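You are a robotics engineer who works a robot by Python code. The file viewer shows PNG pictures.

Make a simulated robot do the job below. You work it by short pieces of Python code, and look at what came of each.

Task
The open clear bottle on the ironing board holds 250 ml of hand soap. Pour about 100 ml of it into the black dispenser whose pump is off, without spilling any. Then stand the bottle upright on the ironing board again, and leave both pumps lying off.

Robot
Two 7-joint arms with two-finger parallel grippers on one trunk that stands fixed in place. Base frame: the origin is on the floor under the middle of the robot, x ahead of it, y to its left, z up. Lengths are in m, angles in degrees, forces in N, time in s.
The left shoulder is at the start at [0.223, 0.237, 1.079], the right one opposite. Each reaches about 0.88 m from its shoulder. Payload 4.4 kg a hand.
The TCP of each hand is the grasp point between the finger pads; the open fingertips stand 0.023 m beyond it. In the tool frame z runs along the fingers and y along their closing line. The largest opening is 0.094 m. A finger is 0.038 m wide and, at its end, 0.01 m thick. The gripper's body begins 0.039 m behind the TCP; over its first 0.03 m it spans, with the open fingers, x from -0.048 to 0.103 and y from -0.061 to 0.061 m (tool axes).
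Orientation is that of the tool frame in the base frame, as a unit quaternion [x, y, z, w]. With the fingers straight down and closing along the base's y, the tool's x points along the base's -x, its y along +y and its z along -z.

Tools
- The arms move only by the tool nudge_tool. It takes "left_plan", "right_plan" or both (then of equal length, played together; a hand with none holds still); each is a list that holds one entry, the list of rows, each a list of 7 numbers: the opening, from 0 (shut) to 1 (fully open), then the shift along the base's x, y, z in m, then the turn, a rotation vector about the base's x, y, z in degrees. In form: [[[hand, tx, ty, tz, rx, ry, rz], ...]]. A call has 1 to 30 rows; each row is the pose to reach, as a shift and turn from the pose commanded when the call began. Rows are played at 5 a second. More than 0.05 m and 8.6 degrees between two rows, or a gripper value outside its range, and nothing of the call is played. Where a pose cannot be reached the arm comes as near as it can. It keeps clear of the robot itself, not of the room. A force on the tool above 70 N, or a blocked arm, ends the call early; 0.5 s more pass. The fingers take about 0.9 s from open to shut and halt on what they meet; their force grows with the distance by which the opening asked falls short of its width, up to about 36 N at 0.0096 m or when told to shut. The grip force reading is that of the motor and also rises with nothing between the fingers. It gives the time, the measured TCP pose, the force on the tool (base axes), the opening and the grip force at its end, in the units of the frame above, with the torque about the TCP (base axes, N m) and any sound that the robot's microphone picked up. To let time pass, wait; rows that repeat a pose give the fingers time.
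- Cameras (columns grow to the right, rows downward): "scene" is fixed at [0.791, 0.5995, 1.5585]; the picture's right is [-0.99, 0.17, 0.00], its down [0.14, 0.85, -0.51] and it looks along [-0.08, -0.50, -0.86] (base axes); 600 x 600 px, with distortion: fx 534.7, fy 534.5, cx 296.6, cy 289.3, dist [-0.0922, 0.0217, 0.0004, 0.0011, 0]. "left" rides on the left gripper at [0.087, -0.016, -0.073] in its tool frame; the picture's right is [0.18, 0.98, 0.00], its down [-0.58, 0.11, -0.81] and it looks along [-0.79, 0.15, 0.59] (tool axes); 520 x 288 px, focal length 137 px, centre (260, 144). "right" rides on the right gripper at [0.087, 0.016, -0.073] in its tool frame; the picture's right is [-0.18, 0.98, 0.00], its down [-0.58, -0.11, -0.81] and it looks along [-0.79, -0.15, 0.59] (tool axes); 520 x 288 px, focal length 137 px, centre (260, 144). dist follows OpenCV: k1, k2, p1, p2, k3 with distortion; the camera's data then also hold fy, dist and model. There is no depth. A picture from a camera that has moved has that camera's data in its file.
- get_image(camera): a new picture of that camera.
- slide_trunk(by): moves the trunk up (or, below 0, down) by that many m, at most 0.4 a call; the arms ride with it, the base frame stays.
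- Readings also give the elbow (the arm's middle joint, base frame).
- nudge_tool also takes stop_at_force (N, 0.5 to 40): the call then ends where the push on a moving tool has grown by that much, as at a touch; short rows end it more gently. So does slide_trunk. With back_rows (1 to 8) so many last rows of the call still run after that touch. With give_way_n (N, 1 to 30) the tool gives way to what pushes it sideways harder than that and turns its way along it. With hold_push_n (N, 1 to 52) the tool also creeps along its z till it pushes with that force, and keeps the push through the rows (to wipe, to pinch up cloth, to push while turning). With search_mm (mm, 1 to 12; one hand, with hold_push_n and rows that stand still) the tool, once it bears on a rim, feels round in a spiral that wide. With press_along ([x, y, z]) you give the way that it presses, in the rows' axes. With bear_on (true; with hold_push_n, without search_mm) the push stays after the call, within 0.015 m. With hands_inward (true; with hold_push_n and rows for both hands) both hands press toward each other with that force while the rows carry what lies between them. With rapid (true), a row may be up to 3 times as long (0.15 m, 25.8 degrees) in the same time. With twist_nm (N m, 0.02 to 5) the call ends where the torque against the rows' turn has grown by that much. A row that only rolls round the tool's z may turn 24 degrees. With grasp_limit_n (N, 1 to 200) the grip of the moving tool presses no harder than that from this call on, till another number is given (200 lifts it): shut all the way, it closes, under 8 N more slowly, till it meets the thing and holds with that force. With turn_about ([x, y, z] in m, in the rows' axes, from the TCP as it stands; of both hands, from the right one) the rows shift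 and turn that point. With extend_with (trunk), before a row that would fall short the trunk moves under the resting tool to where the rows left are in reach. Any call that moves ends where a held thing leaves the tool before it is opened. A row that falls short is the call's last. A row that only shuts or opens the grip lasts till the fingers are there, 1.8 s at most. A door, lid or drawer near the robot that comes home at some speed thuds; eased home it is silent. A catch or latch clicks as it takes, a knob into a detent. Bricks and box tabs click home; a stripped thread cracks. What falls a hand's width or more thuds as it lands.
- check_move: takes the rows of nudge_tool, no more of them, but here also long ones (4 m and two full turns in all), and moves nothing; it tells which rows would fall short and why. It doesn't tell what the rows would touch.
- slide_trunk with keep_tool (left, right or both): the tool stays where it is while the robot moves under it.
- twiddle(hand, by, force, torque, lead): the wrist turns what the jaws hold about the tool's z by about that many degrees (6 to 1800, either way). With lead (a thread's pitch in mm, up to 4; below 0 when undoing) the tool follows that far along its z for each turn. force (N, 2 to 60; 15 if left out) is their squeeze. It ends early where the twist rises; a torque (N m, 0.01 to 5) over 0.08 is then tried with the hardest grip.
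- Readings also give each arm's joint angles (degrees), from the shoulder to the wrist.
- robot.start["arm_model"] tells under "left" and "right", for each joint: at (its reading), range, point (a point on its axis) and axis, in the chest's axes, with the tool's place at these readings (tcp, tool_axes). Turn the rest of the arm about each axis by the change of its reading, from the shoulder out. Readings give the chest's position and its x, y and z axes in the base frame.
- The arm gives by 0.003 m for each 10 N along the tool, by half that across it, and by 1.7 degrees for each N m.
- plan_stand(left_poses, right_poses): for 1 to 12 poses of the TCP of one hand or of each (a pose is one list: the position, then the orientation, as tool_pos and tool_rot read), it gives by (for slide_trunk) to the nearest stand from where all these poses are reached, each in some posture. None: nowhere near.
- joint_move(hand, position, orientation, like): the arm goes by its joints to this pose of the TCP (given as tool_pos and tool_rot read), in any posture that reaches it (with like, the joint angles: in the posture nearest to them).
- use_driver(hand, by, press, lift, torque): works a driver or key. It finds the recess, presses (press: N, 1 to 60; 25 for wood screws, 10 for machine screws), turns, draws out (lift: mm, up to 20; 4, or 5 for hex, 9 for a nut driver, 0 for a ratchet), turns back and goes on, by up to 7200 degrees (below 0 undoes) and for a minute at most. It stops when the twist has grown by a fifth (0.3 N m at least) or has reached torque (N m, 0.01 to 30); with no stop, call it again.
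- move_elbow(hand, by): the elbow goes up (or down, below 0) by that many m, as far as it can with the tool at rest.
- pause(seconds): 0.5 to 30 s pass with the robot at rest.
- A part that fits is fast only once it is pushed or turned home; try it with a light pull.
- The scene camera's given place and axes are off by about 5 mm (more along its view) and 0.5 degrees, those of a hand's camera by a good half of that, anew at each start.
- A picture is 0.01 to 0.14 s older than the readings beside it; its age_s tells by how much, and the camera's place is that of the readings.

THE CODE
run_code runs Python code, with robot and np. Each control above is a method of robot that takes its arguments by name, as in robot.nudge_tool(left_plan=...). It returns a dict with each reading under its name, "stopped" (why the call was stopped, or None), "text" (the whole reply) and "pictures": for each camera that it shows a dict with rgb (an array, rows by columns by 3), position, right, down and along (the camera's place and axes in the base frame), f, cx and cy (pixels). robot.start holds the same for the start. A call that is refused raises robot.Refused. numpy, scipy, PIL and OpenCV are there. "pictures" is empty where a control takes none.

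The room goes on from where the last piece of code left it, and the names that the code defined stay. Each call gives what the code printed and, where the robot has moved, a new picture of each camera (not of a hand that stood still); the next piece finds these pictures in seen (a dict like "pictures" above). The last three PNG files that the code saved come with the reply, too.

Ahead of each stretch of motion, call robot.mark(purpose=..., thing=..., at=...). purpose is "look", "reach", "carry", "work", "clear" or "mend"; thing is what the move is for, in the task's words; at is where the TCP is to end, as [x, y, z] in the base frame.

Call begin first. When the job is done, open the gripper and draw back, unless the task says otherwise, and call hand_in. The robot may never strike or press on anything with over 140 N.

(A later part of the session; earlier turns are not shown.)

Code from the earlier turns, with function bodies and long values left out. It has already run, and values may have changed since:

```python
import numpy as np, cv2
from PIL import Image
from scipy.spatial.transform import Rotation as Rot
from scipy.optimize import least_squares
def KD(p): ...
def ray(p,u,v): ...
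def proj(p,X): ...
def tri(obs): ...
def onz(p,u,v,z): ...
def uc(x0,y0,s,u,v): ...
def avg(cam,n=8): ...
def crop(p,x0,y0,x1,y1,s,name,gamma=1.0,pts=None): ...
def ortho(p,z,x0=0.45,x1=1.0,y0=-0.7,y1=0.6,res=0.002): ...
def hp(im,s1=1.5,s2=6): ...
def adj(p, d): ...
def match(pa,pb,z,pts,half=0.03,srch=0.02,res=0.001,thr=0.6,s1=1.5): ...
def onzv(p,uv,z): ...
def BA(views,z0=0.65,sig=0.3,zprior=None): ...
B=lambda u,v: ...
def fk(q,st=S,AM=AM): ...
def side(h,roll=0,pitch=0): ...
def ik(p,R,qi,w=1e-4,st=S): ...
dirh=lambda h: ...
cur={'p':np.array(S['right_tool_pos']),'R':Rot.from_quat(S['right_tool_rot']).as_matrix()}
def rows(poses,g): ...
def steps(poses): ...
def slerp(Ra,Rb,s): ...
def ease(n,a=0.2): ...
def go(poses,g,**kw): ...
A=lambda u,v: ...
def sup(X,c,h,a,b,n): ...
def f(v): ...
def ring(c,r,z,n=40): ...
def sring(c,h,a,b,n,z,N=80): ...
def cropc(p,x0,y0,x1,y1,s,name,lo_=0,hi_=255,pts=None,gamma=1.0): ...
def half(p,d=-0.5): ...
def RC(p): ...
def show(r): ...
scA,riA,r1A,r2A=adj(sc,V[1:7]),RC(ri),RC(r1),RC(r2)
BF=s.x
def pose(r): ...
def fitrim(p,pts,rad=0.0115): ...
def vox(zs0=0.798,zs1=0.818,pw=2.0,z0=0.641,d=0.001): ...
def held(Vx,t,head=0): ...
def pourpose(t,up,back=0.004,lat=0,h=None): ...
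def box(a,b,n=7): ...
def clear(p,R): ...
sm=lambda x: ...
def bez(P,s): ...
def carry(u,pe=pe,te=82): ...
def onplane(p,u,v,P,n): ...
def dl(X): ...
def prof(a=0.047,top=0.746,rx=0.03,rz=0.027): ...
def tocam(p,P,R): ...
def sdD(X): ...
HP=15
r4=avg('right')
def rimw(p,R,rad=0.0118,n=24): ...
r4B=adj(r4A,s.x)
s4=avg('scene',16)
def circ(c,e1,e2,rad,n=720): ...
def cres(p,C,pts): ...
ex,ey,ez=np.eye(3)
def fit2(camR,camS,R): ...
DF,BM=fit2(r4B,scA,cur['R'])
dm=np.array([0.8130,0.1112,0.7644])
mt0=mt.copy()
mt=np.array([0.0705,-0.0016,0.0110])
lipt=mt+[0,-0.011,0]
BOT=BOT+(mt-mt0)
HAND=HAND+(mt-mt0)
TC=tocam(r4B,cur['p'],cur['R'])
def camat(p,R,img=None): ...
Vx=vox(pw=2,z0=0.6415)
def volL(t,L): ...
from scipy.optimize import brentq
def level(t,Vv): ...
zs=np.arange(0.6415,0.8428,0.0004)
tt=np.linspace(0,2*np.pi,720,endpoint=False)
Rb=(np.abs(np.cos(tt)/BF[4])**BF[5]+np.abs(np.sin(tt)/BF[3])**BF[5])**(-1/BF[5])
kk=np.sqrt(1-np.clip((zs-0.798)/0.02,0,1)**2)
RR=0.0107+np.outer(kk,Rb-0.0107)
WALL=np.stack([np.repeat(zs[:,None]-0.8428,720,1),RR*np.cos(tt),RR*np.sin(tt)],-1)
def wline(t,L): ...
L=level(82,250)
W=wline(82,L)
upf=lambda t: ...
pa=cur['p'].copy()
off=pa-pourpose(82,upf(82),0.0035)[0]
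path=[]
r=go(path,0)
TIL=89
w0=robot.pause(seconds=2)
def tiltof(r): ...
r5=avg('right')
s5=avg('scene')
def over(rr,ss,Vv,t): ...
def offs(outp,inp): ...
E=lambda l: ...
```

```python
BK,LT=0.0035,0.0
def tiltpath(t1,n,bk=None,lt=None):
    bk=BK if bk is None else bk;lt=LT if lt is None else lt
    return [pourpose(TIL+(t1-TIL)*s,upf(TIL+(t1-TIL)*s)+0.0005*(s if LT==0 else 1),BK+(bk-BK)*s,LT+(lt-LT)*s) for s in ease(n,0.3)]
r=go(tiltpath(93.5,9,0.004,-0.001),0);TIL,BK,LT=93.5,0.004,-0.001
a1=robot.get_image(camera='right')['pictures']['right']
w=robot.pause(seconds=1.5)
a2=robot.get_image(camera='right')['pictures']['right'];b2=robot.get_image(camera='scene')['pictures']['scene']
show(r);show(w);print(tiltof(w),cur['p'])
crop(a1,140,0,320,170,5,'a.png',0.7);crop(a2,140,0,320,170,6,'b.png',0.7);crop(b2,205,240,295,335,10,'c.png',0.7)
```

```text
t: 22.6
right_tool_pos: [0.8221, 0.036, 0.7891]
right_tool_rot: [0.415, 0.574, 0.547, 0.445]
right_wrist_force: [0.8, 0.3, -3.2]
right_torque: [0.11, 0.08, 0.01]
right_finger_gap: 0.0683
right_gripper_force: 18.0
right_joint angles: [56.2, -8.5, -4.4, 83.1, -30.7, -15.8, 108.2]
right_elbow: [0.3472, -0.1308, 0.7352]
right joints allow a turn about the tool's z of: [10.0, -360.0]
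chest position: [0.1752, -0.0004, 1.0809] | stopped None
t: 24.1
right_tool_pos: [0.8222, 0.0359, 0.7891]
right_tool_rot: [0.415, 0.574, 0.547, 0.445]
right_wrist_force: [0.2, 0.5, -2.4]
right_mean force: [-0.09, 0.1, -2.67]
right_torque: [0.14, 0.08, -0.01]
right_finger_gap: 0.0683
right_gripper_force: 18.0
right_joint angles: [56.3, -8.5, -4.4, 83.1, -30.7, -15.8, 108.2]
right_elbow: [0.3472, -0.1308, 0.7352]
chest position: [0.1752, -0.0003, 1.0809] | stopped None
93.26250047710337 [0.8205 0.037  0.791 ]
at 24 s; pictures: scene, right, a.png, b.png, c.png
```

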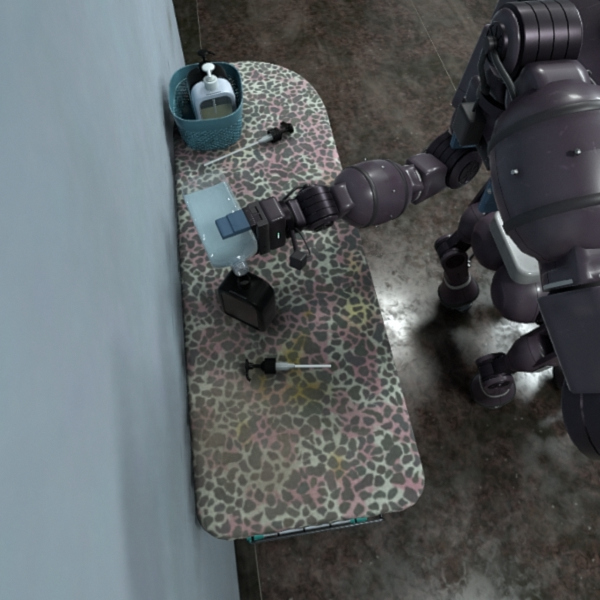

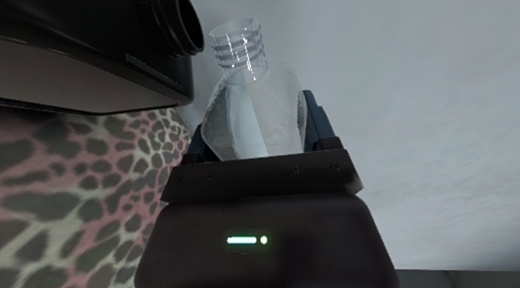

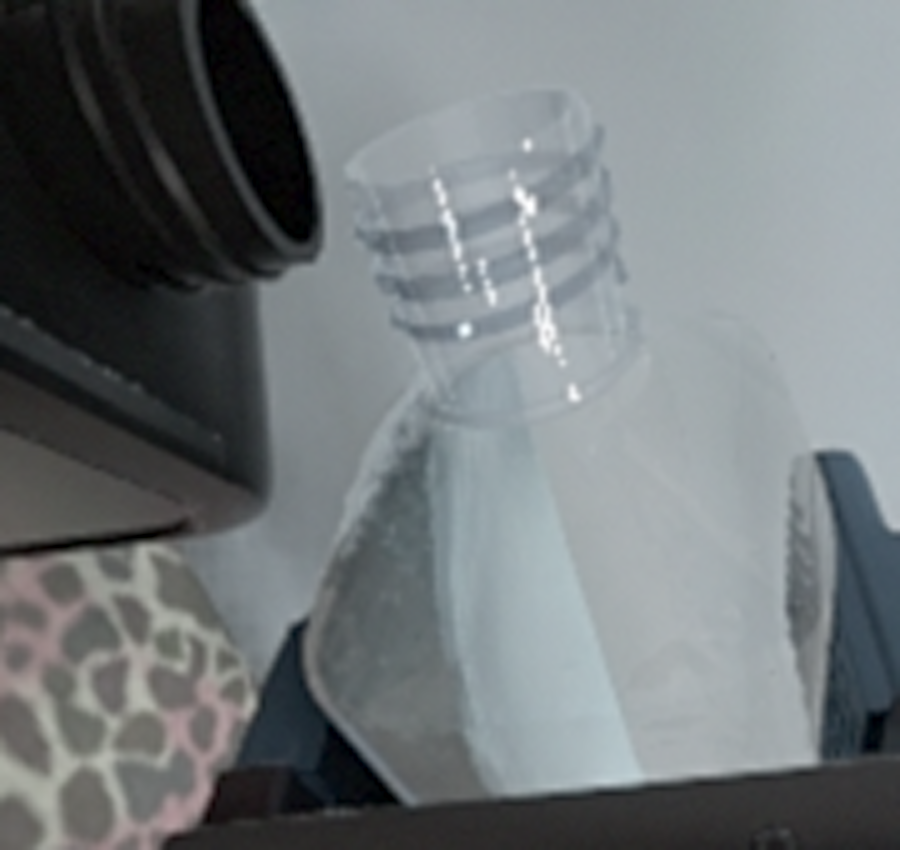

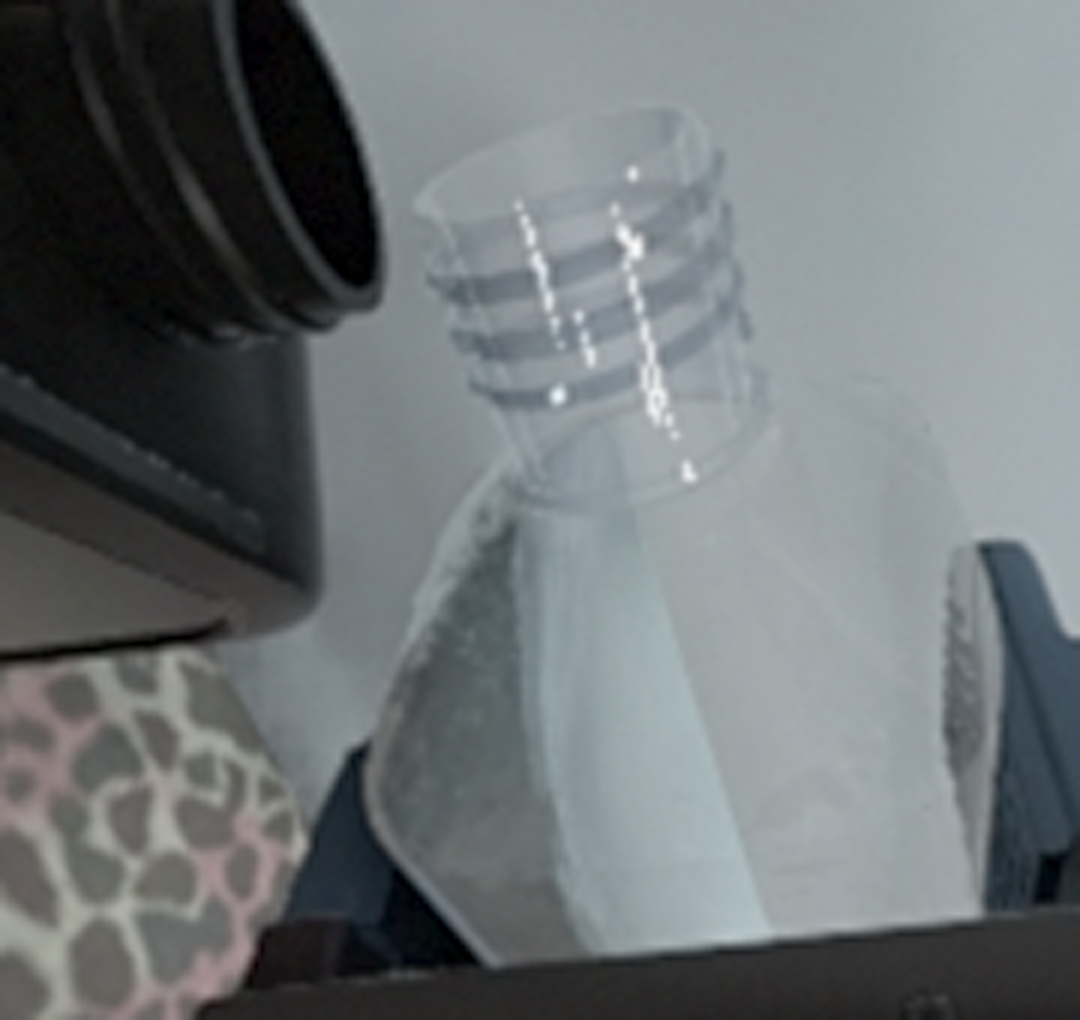

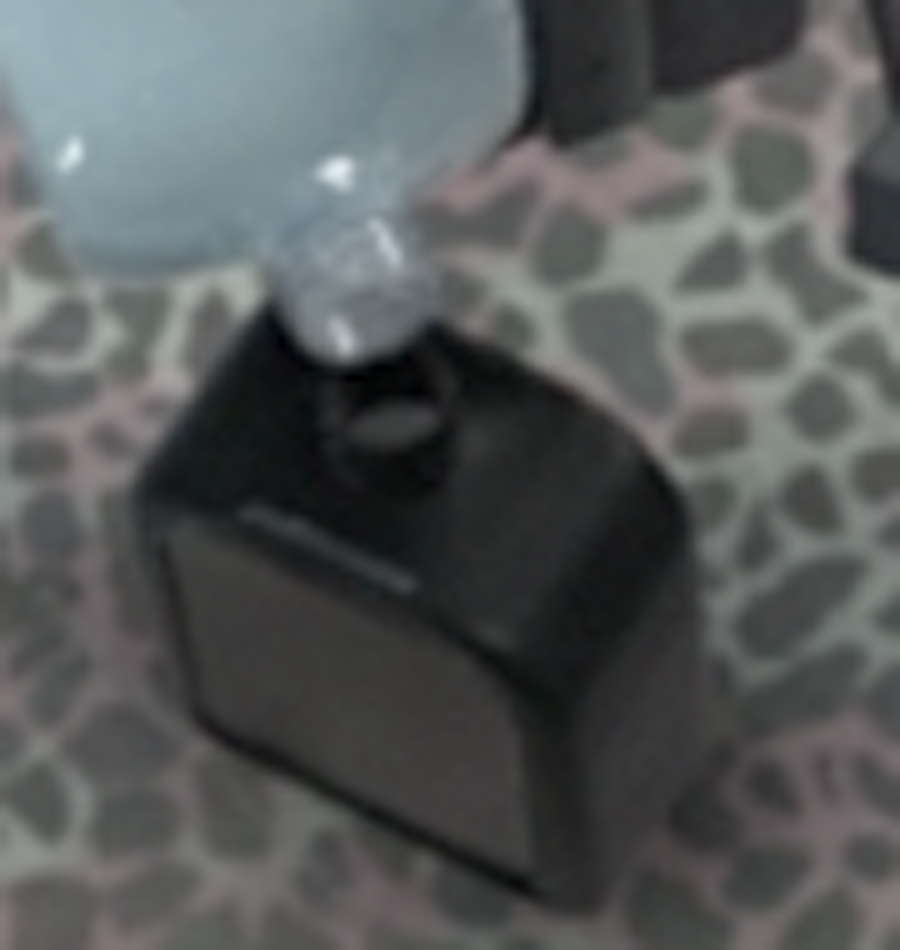

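```python
r6=avg('right');s6=avg('scene')
offs(E([(258,10),(300,70),(340,140),(372,220),(383,280),(365,308),(325,295),(280,230),(240,130),(215,20)]),E([(238,20),(262,130),(300,225),(340,282),(362,287)]))
def st(ps,x0,y0,x1,y1,s,name,lo_=0,hi_=255,gamma=1,ax=1):
    ims=[]
    for p in ps:
        im=cv2.resize(p.get('rgbf',p['rgb']).astype(np.float32)[y0:y1,x0:x1],None,fx=s,fy=s,interpolation=cv2.INTER_CUBIC)
        ims.append((255*np.clip((im-lo_)/(hi_-lo_),0,1)**gamma).astype(np.uint8))
    Image.fromarray(np.concatenate(ims,ax)).save(name)
st([r5,r6],180,0,280,165,6,'a.png',30,200)
st([s5,s6],178,165,285,335,6,'b.png',0,220,0.8)
print(robot.get_image(camera='right')['taken'])
```

```text
res 1.2821807553180187 lip fwd,lat,up [-0.0015 -0.0076  0.0127]
at 24 s; pictures: a.png, b.png
```

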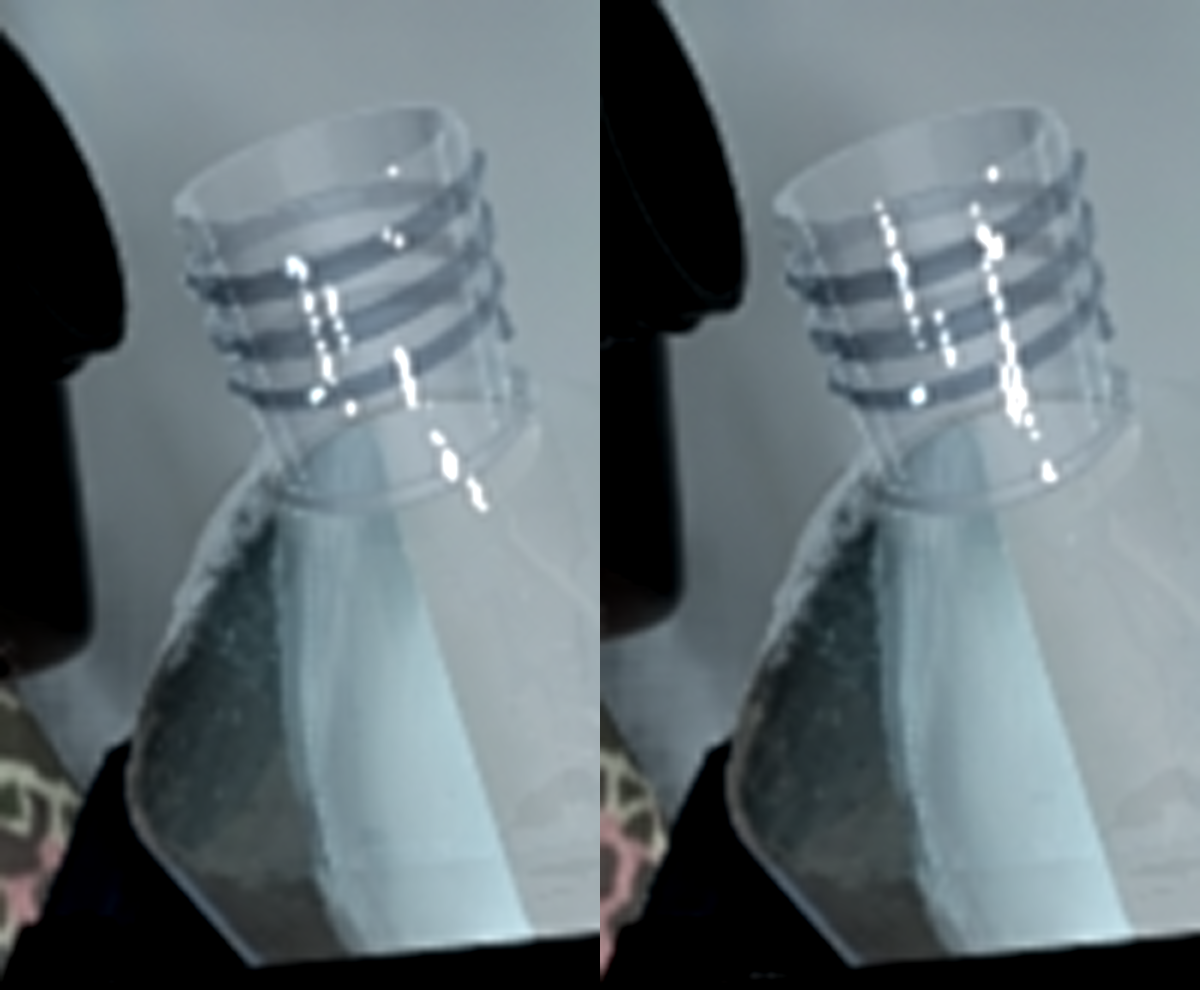

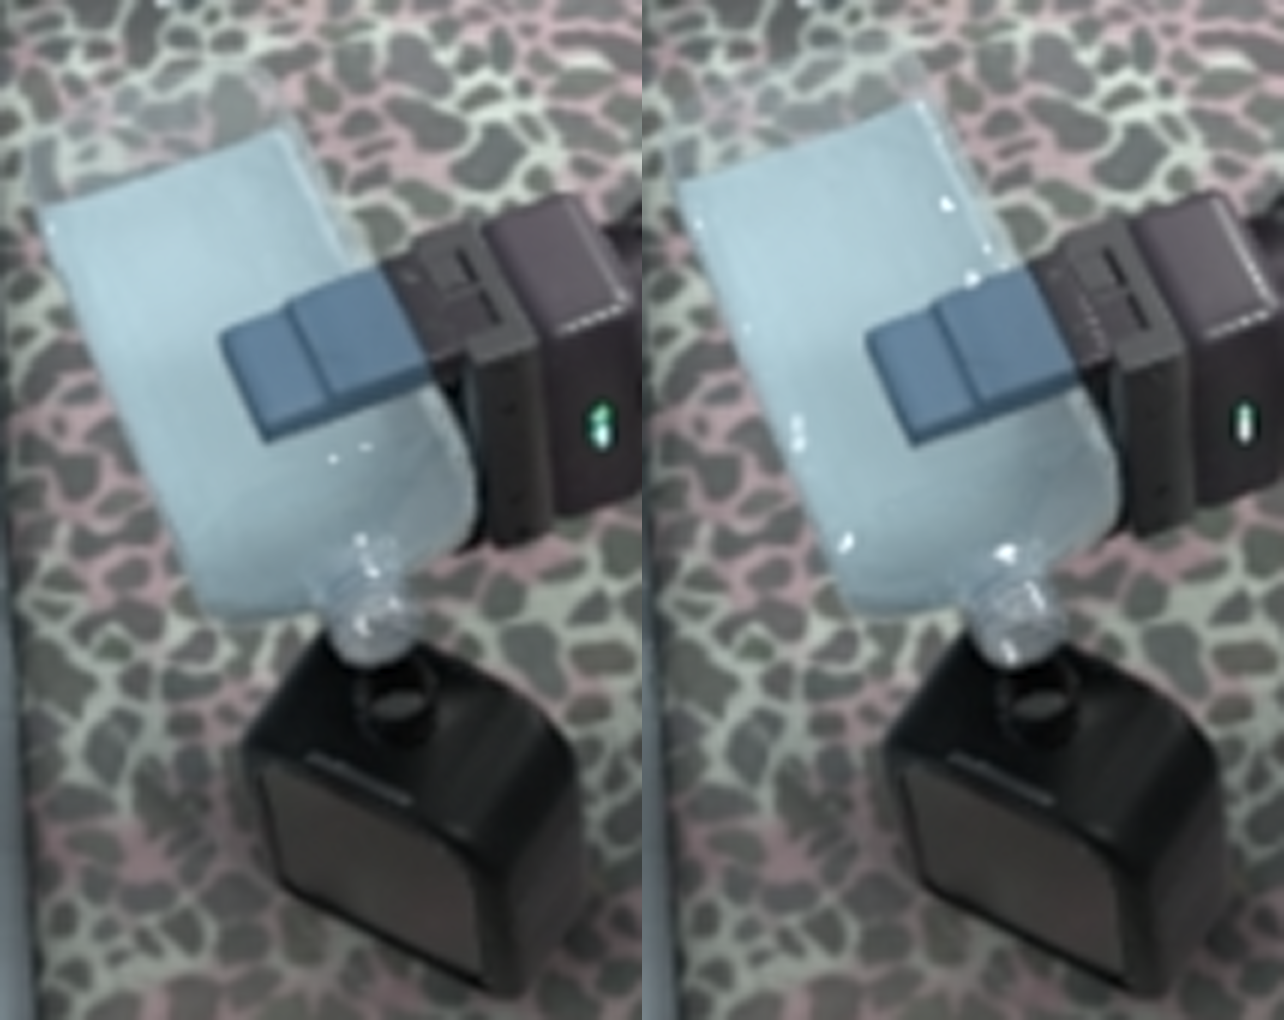

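```python
from scipy.ndimage import map_coordinates,gaussian_filter1d
def edges(img,c,ctr,rad,ang,sign,w=4):
    g=img.get('rgbf',img['rgb']).astype(float).mean(2)
    a=np.radians(ang);C=ctr+rad*(np.outer(np.cos(a),dirh(HP))+np.outer(np.sin(a),dirh(HP+90)))
    C2=ctr+rad*(np.outer(np.cos(a+.01),dirh(HP))+np.outer(np.sin(a+.01),dirh(HP+90)))
    U=proj(c,C);T=proj(c,C2)-U;N=np.stack([T[:,1],-T[:,0]],1);N/=np.linalg.norm(N,axis=1)[:,None]
    N*=np.sign(((U-proj(c,ctr))*N).sum(1))[:,None];out=[]
    s=np.arange(-w,w+.01,0.1)
    for u,n in zip(U,N):
        P=u+s[:,None]*n
        if P[:,1].min()<0: continue
        d=np.gradient(gaussian_filter1d(map_coordinates(g,[P[:,1],P[:,0]],order=3,mode='nearest'),4))*sign
        out.append(P[d.argmax()])
    return out
def autooffs(img,name='a.png'):
    c=camat(cur['p'],cur['R']);v=np.zeros(3)
    for w in (7,3):
        o=edges(img,c,dm+v,DF[3],np.arange(-70,80,8),1,w);i=edges(img,c,dm+v,DF[4],np.arange(100,260,8),1,w)
        fd=lambda v:np.r_[cres(c,circ(dm+v,ex,ey,DF[3]),o),cres(c,circ(dm+v,ex,ey,DF[4]),i),(v@dirh(HP))/0.001]
        a=least_squares(lambda v:fd(v-1),1+v,x_scale=1e-3,diff_step=1e-5,loss='soft_l1',f_scale=0.3);v=a.x-1
    d=cur['p']+cur['R']@lipt-(dm+v)
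    print('res',np.median(abs(a.fun)),'lip fwd,lat,up',np.array([d@dirh(HP+90),d@dirh(HP),d[2]]))
    L=cur['p']+cur['R']@lipt
    crop(img,140,0,260,90,9,name,0.6,proj(c,np.vstack([circ(dm+v,ex,ey,DF[3],40),circ(dm+v,ex,ey,DF[4],40),[dm+v],[L-[0,0,d[2]*k] for k in np.linspace(0,1,10)]])))
    return v
autooffs(r6)
sv=dict(cur);cur['p'],cur['R']=pourpose(89,upf(89),0.0035);autooffs(r5,'b.png');cur.update(sv)
cropc(s6,225,248,265,293,22,'c.png',0,170,proj(scA,np.vstack([circ(dm,ex,ey,0.0114,30),rimw(cur['p'],cur['R'],0.0126)])),gamma=0.8)
```

```text
res 0.11552213691048688 lip fwd,lat,up [-0.0038 -0.0009  0.0089]
res 0.12170063929778621 lip fwd,lat,up [-0.0025  0.0005  0.0123]
at 24 s; pictures: a.png, b.png, c.png
```

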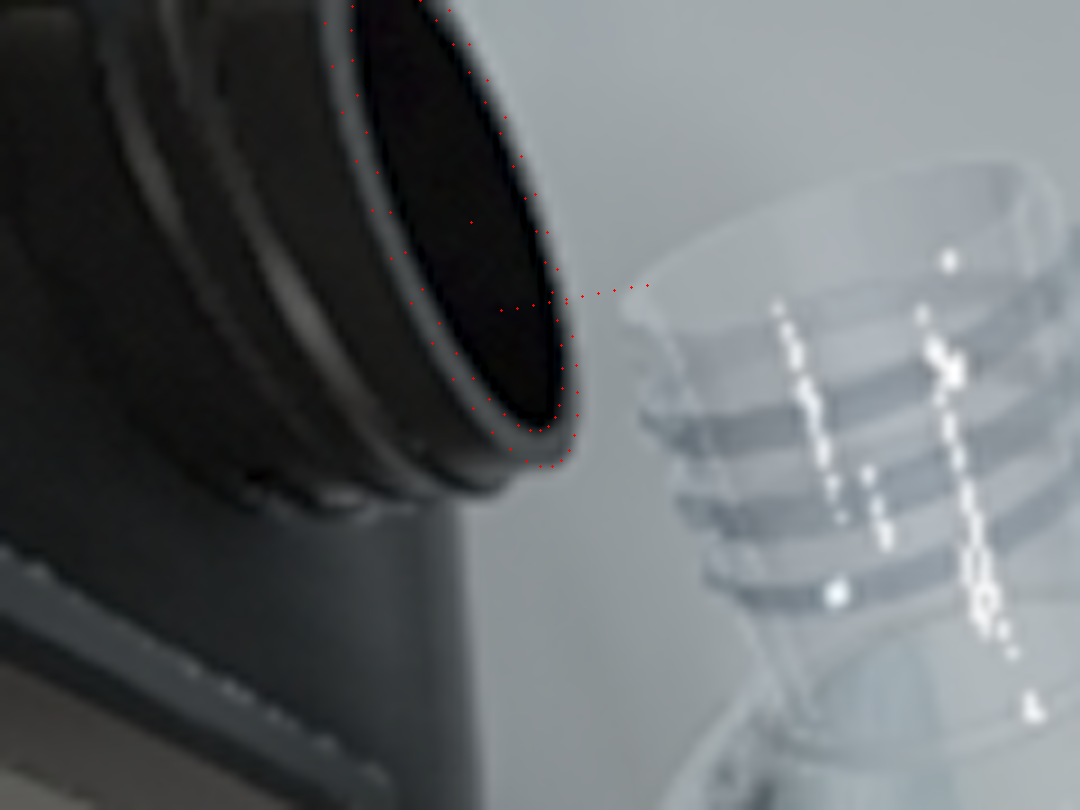

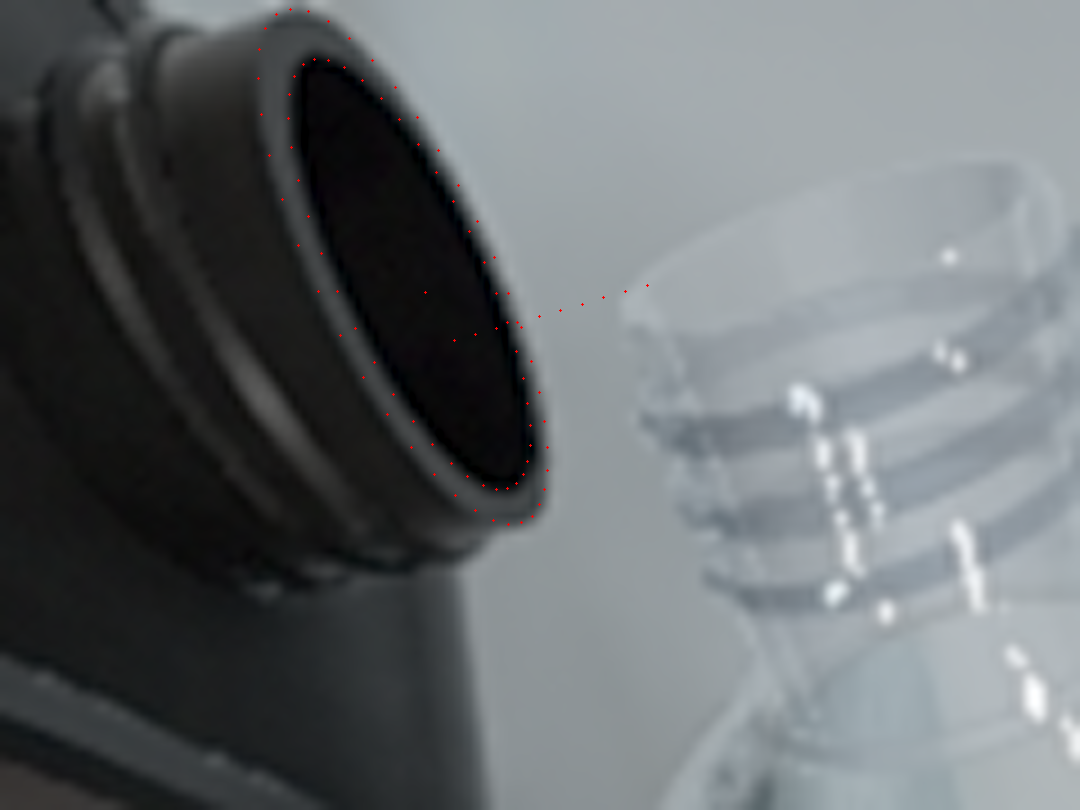

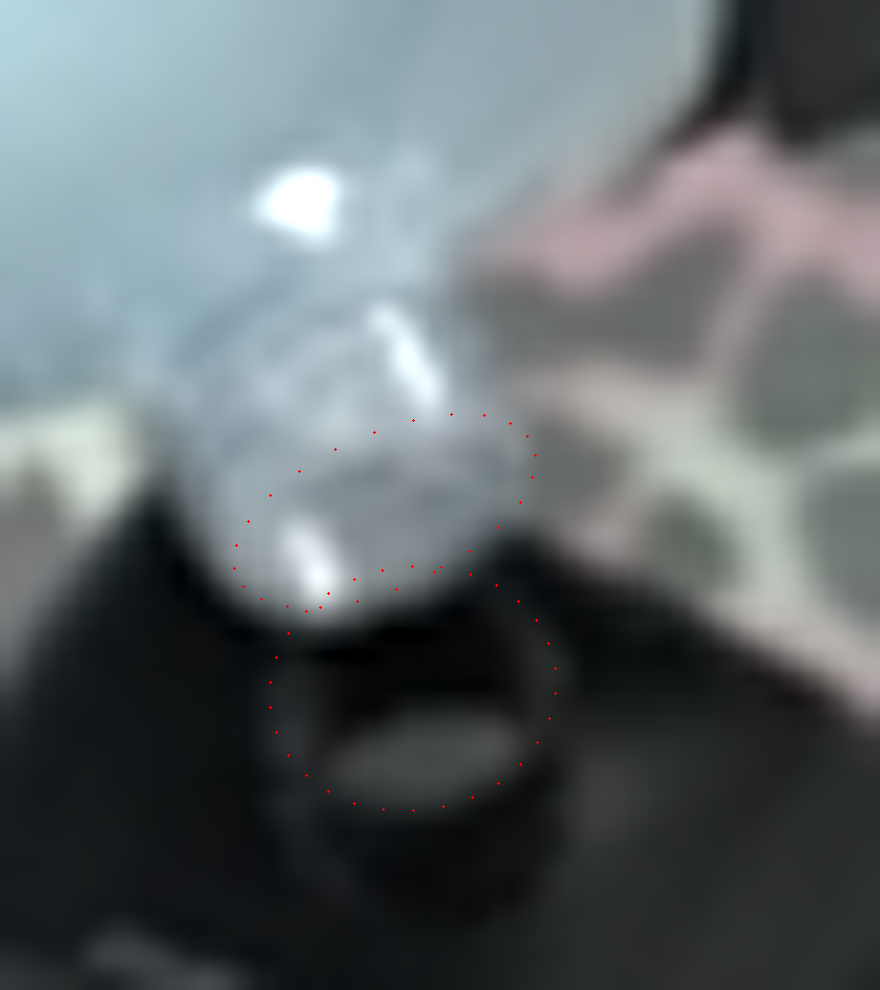

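```python
r=go(tiltpath(96,6,0.0035,-0.001),0);TIL,BK,LT=96,0.0035,-0.001
a1=robot.get_image(camera='right')['pictures']['right']
w=robot.pause(seconds=1.5)
a2=robot.get_image(camera='right')['pictures']['right'];b2=robot.get_image(camera='scene')['pictures']['scene']
print(r['t'],w['t'],w['right_mean force'],w['right_torque'],tiltof(w),w['right_tool_pos'],cur['p'])
st([a1,a2],160,0,280,165,5,'b.png',0,200,0.8);crop(b2,205,240,295,335,10,'c.png',0.7);autooffs(a2)
```

```text
25.6 27.6 [-0.19, -0.25, -3.0] [0.07, 0.04, 0.0] 96.15922322332761 [0.8198, 0.0379, 0.7907] [0.8201 0.0383 0.7928]
res 0.30868289709087104 lip fwd,lat,up [-0.0032 -0.0015  0.0079]
at 29 s; pictures: scene, b.png, c.png, a.png
```

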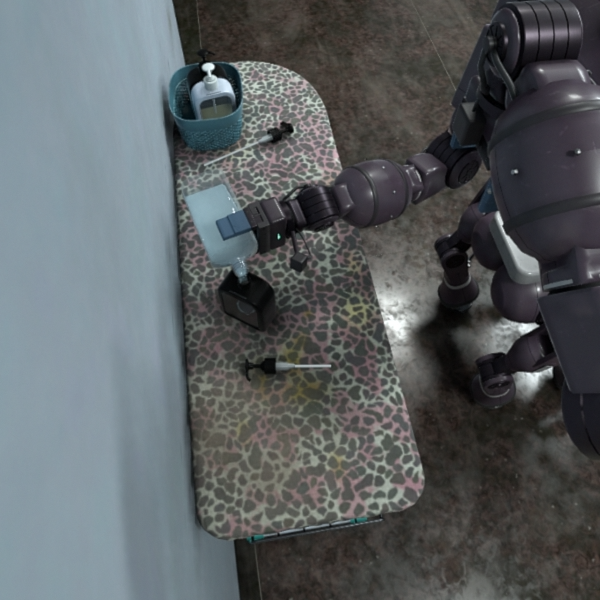

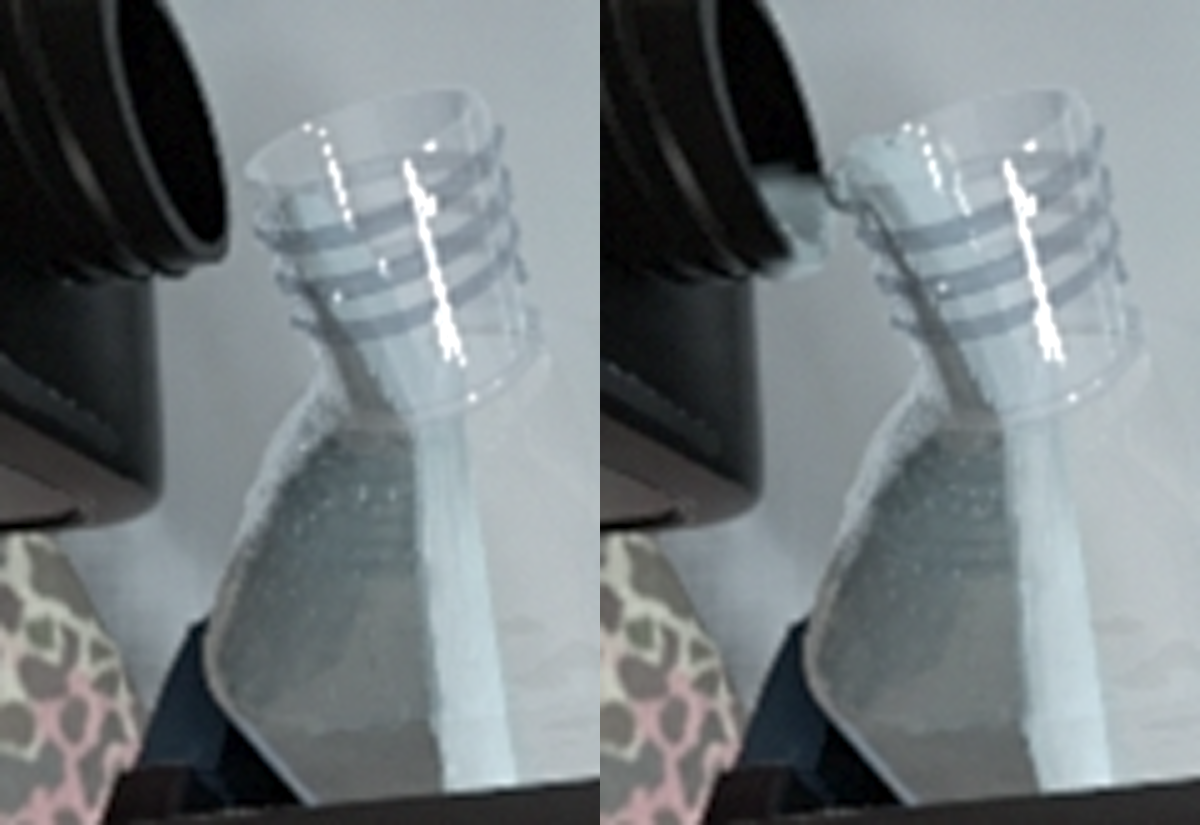

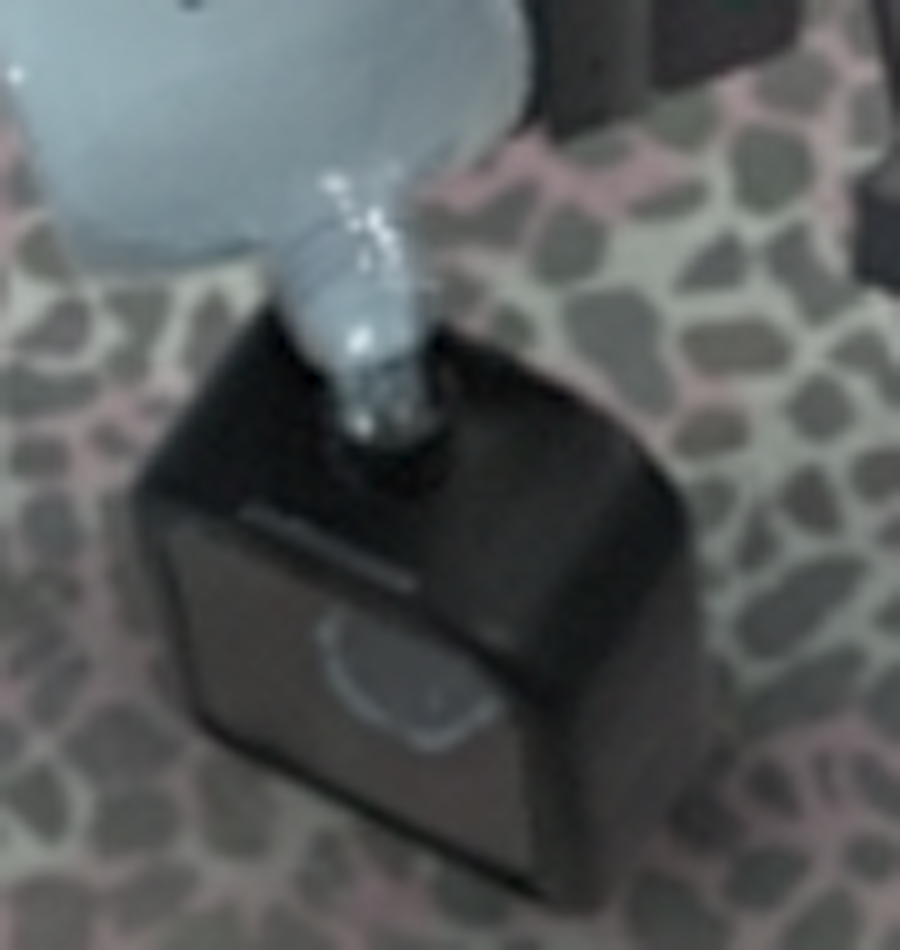

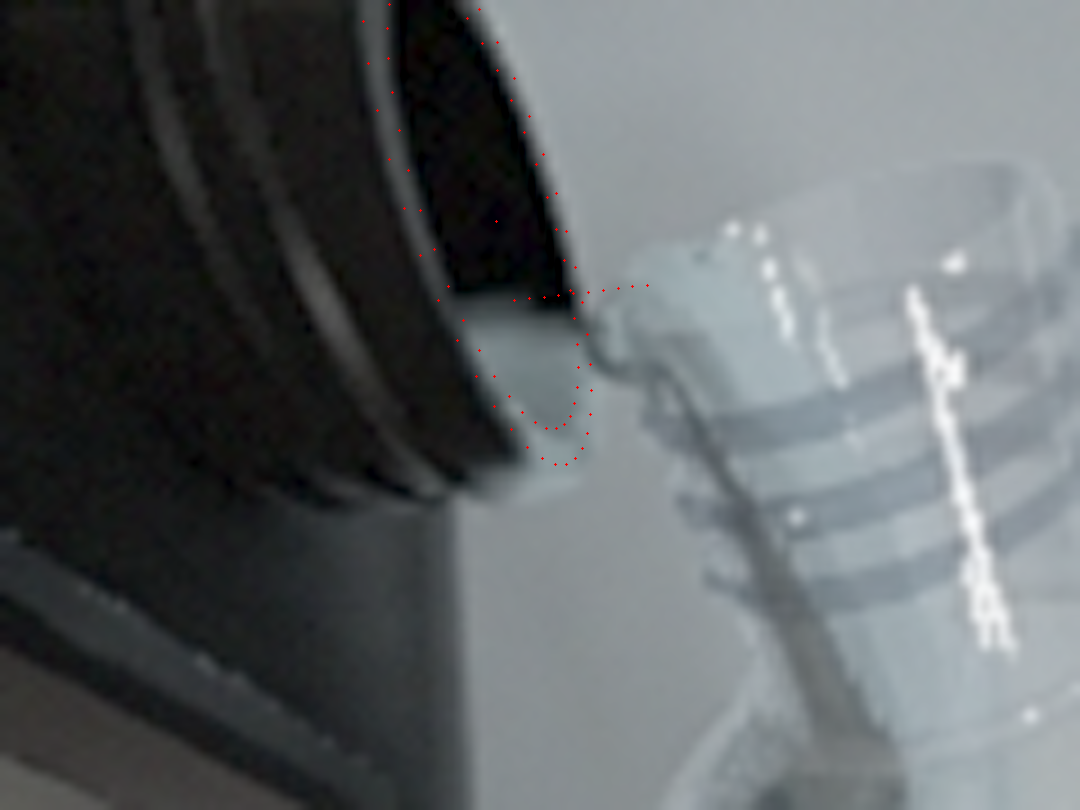

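```python
r=go([pourpose(96,0.009,b,-0.0005) for b in (0.0,-0.0025)],0);TIL,BK,LT=96,-0.0025,-0.0005
a1=robot.get_image(camera='right')['pictures']['right']
w=robot.pause(seconds=0.6)
a2=robot.get_image(camera='right')['pictures']['right'];b2=robot.get_image(camera='scene')['pictures']['scene']
print(r['t'],w['t'],w['right_mean force'],w['right_torque'],tiltof(w),w['right_tool_pos'],cur['p'])
st([a1,a2],160,0,280,165,5,'b.png',0,200,0.8);crop(b2,205,240,295,335,10,'c.png',0.7);crop(a2,140,0,260,90,9,'a.png',0.7)
```

```text
32.5 33.7 [0.07, 0.15, -3.07] [0.09, 0.02, -0.03] 96.15922322332761 [0.8195, 0.0437, 0.7915] [0.8191 0.0442 0.7933]
at 34 s; pictures: scene, right, b.png, c.png, a.png
```

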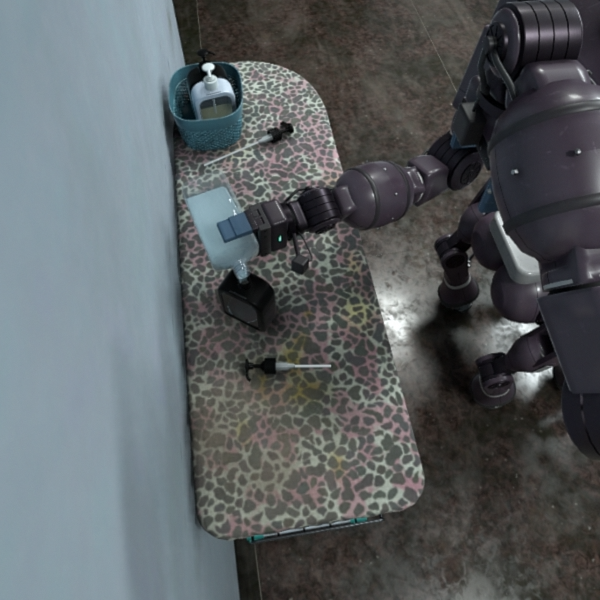

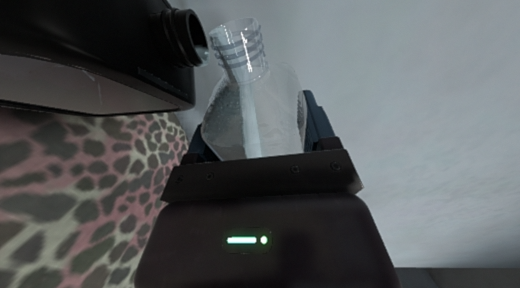

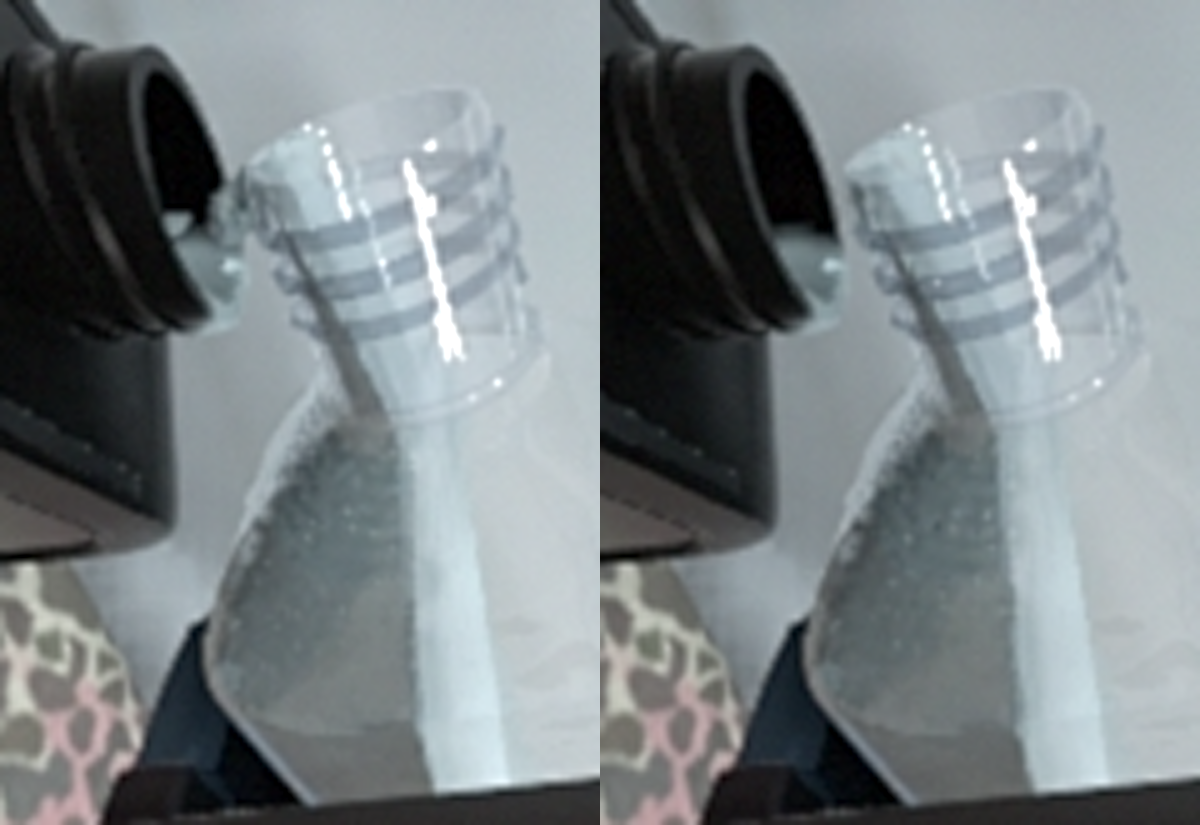

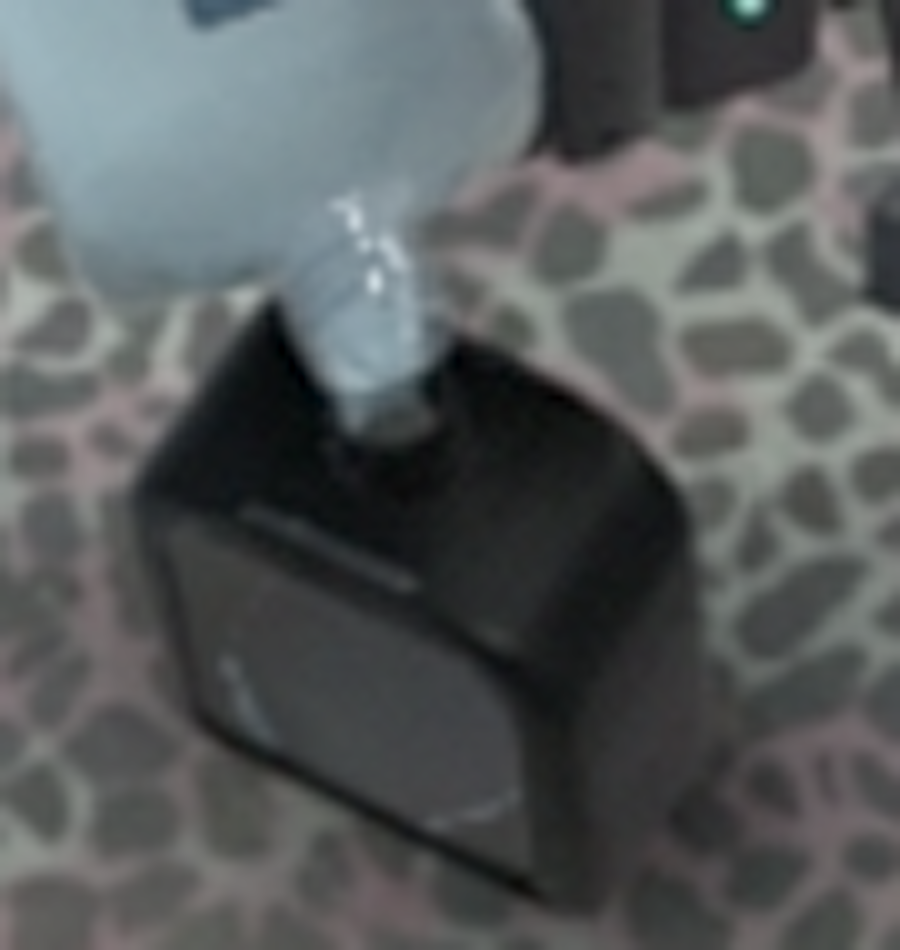

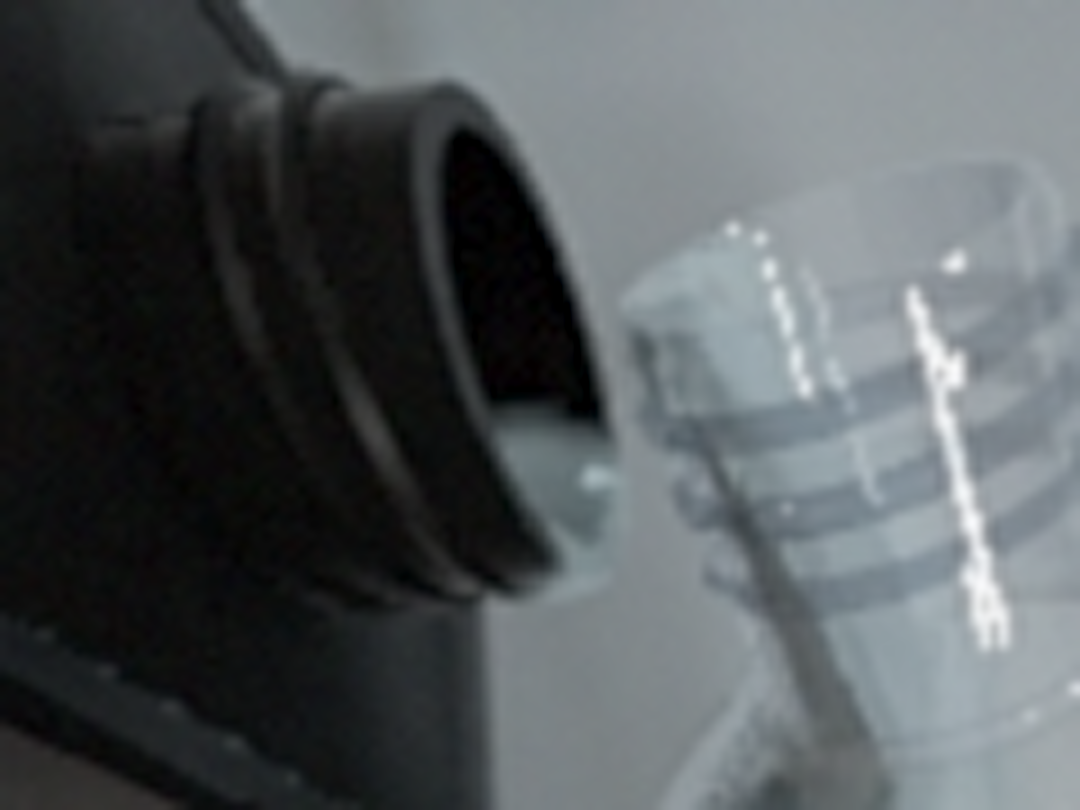

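```python
FR=[(32.6,96.16,a1,None),(33.8,96.16,a2,b2)]
def tiltto(t1,n,bk=None,up=0.009):
    global TIL,BK
    bk=BK if bk is None else bk
    r=go([pourpose(TIL+(t1-TIL)*s,up,BK+(bk-BK)*s,LT) for s in np.linspace(0,1,n+1)[1:]],0);TIL,BK=t1,bk;return r
def snap(r,scene=False):
    a=robot.get_image(camera='right')['pictures']['right'];b=robot.get_image(camera='scene')['pictures']['scene'] if scene else None
    FR.append((r['t'],tiltof(r),a,b));return a
def lines(img):
    im=img.get('rgbf',img['rgb']).astype(np.float32);g=cv2.GaussianBlur(im.mean(2)+1.5*(im[...,2]-im[...,0]),(0,0),sigmaX=0.7,sigmaY=1.5);d=np.gradient(g,axis=1);N=[];F=[]
    def sub(a,i): return i+.5*(a[i-1]-a[i+1])/(a[i-1]-2*a[i]+a[i+1])
    for v in range(112,154,2):
        x0=214+max(0,(v-135))//2 if img is not r4 else 209+max(0,(v-140))
        i=x0+d[v,x0:256].argmax();j=i+2+d[v,i+2:278].argmin();N.append((sub(d[v],i),v));F.append((sub(d[v],j),v))
    return np.array(N),np.array(F)
def wallhit(uv,far):
    o,d=ray(TC,*uv);s=np.arange(0.02,0.35,0.0001);P=o+s[:,None]*d-mt
    k=np.abs(P[:,1]/BF[4])**BF[5]+np.abs(P[:,2]/BF[3])**BF[5];i=np.where(k<1)[0]
    return P[i[-1] if far else i[0]] if len(i) else np.full(3,np.nan)
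def est(img,t):
    N,F=lines(img);a=np.radians(t);u=np.array([np.cos(a),np.sin(a),0])
    Ln=np.nanmedian([wallhit(q,0)@u for q in N]);Lf=np.nanmedian([wallhit(q,1)@u for q in F])
    return np.round([Ln*1000,Lf*1000,volL(t,Ln),volL(t,Lf)],1)
r=tiltto(98,8);snap(r)
w=robot.pause(seconds=0.6);snap(w)
w=robot.pause(seconds=0.6);snap(w,True)
st([f[2] for f in FR[-3:]],160,0,270,165,4,'b.png',0,200,0.8);crop(FR[-1][3],205,240,295,335,10,'c.png',0.7);crop(FR[-1][2],140,0,260,120,8,'a.png',0.7)
print('82',est(r4,82),'89',est(r5,89))
for f in FR: print(f[0],round(f[1],2),est(f[2],f[1]))
```

```text
82 [-19.3 -27.1 388.4 274.9] 89 [ -6.8 -12.7 368.2 282.6]
32.6 96.16 [  2.9   0.3 305.  265.7]
33.8 96.16 [  2.8   0.2 303.9 264.8]
35.5 97.87 [  4.9   3.4 285.5 263. ]
36.7 98.16 [  5.2   3.7 280.8 258.8]
37.8 98.16 [  4.8   3.4 275.  254.5]
at 39 s; pictures: scene, b.png, c.png, a.png
```

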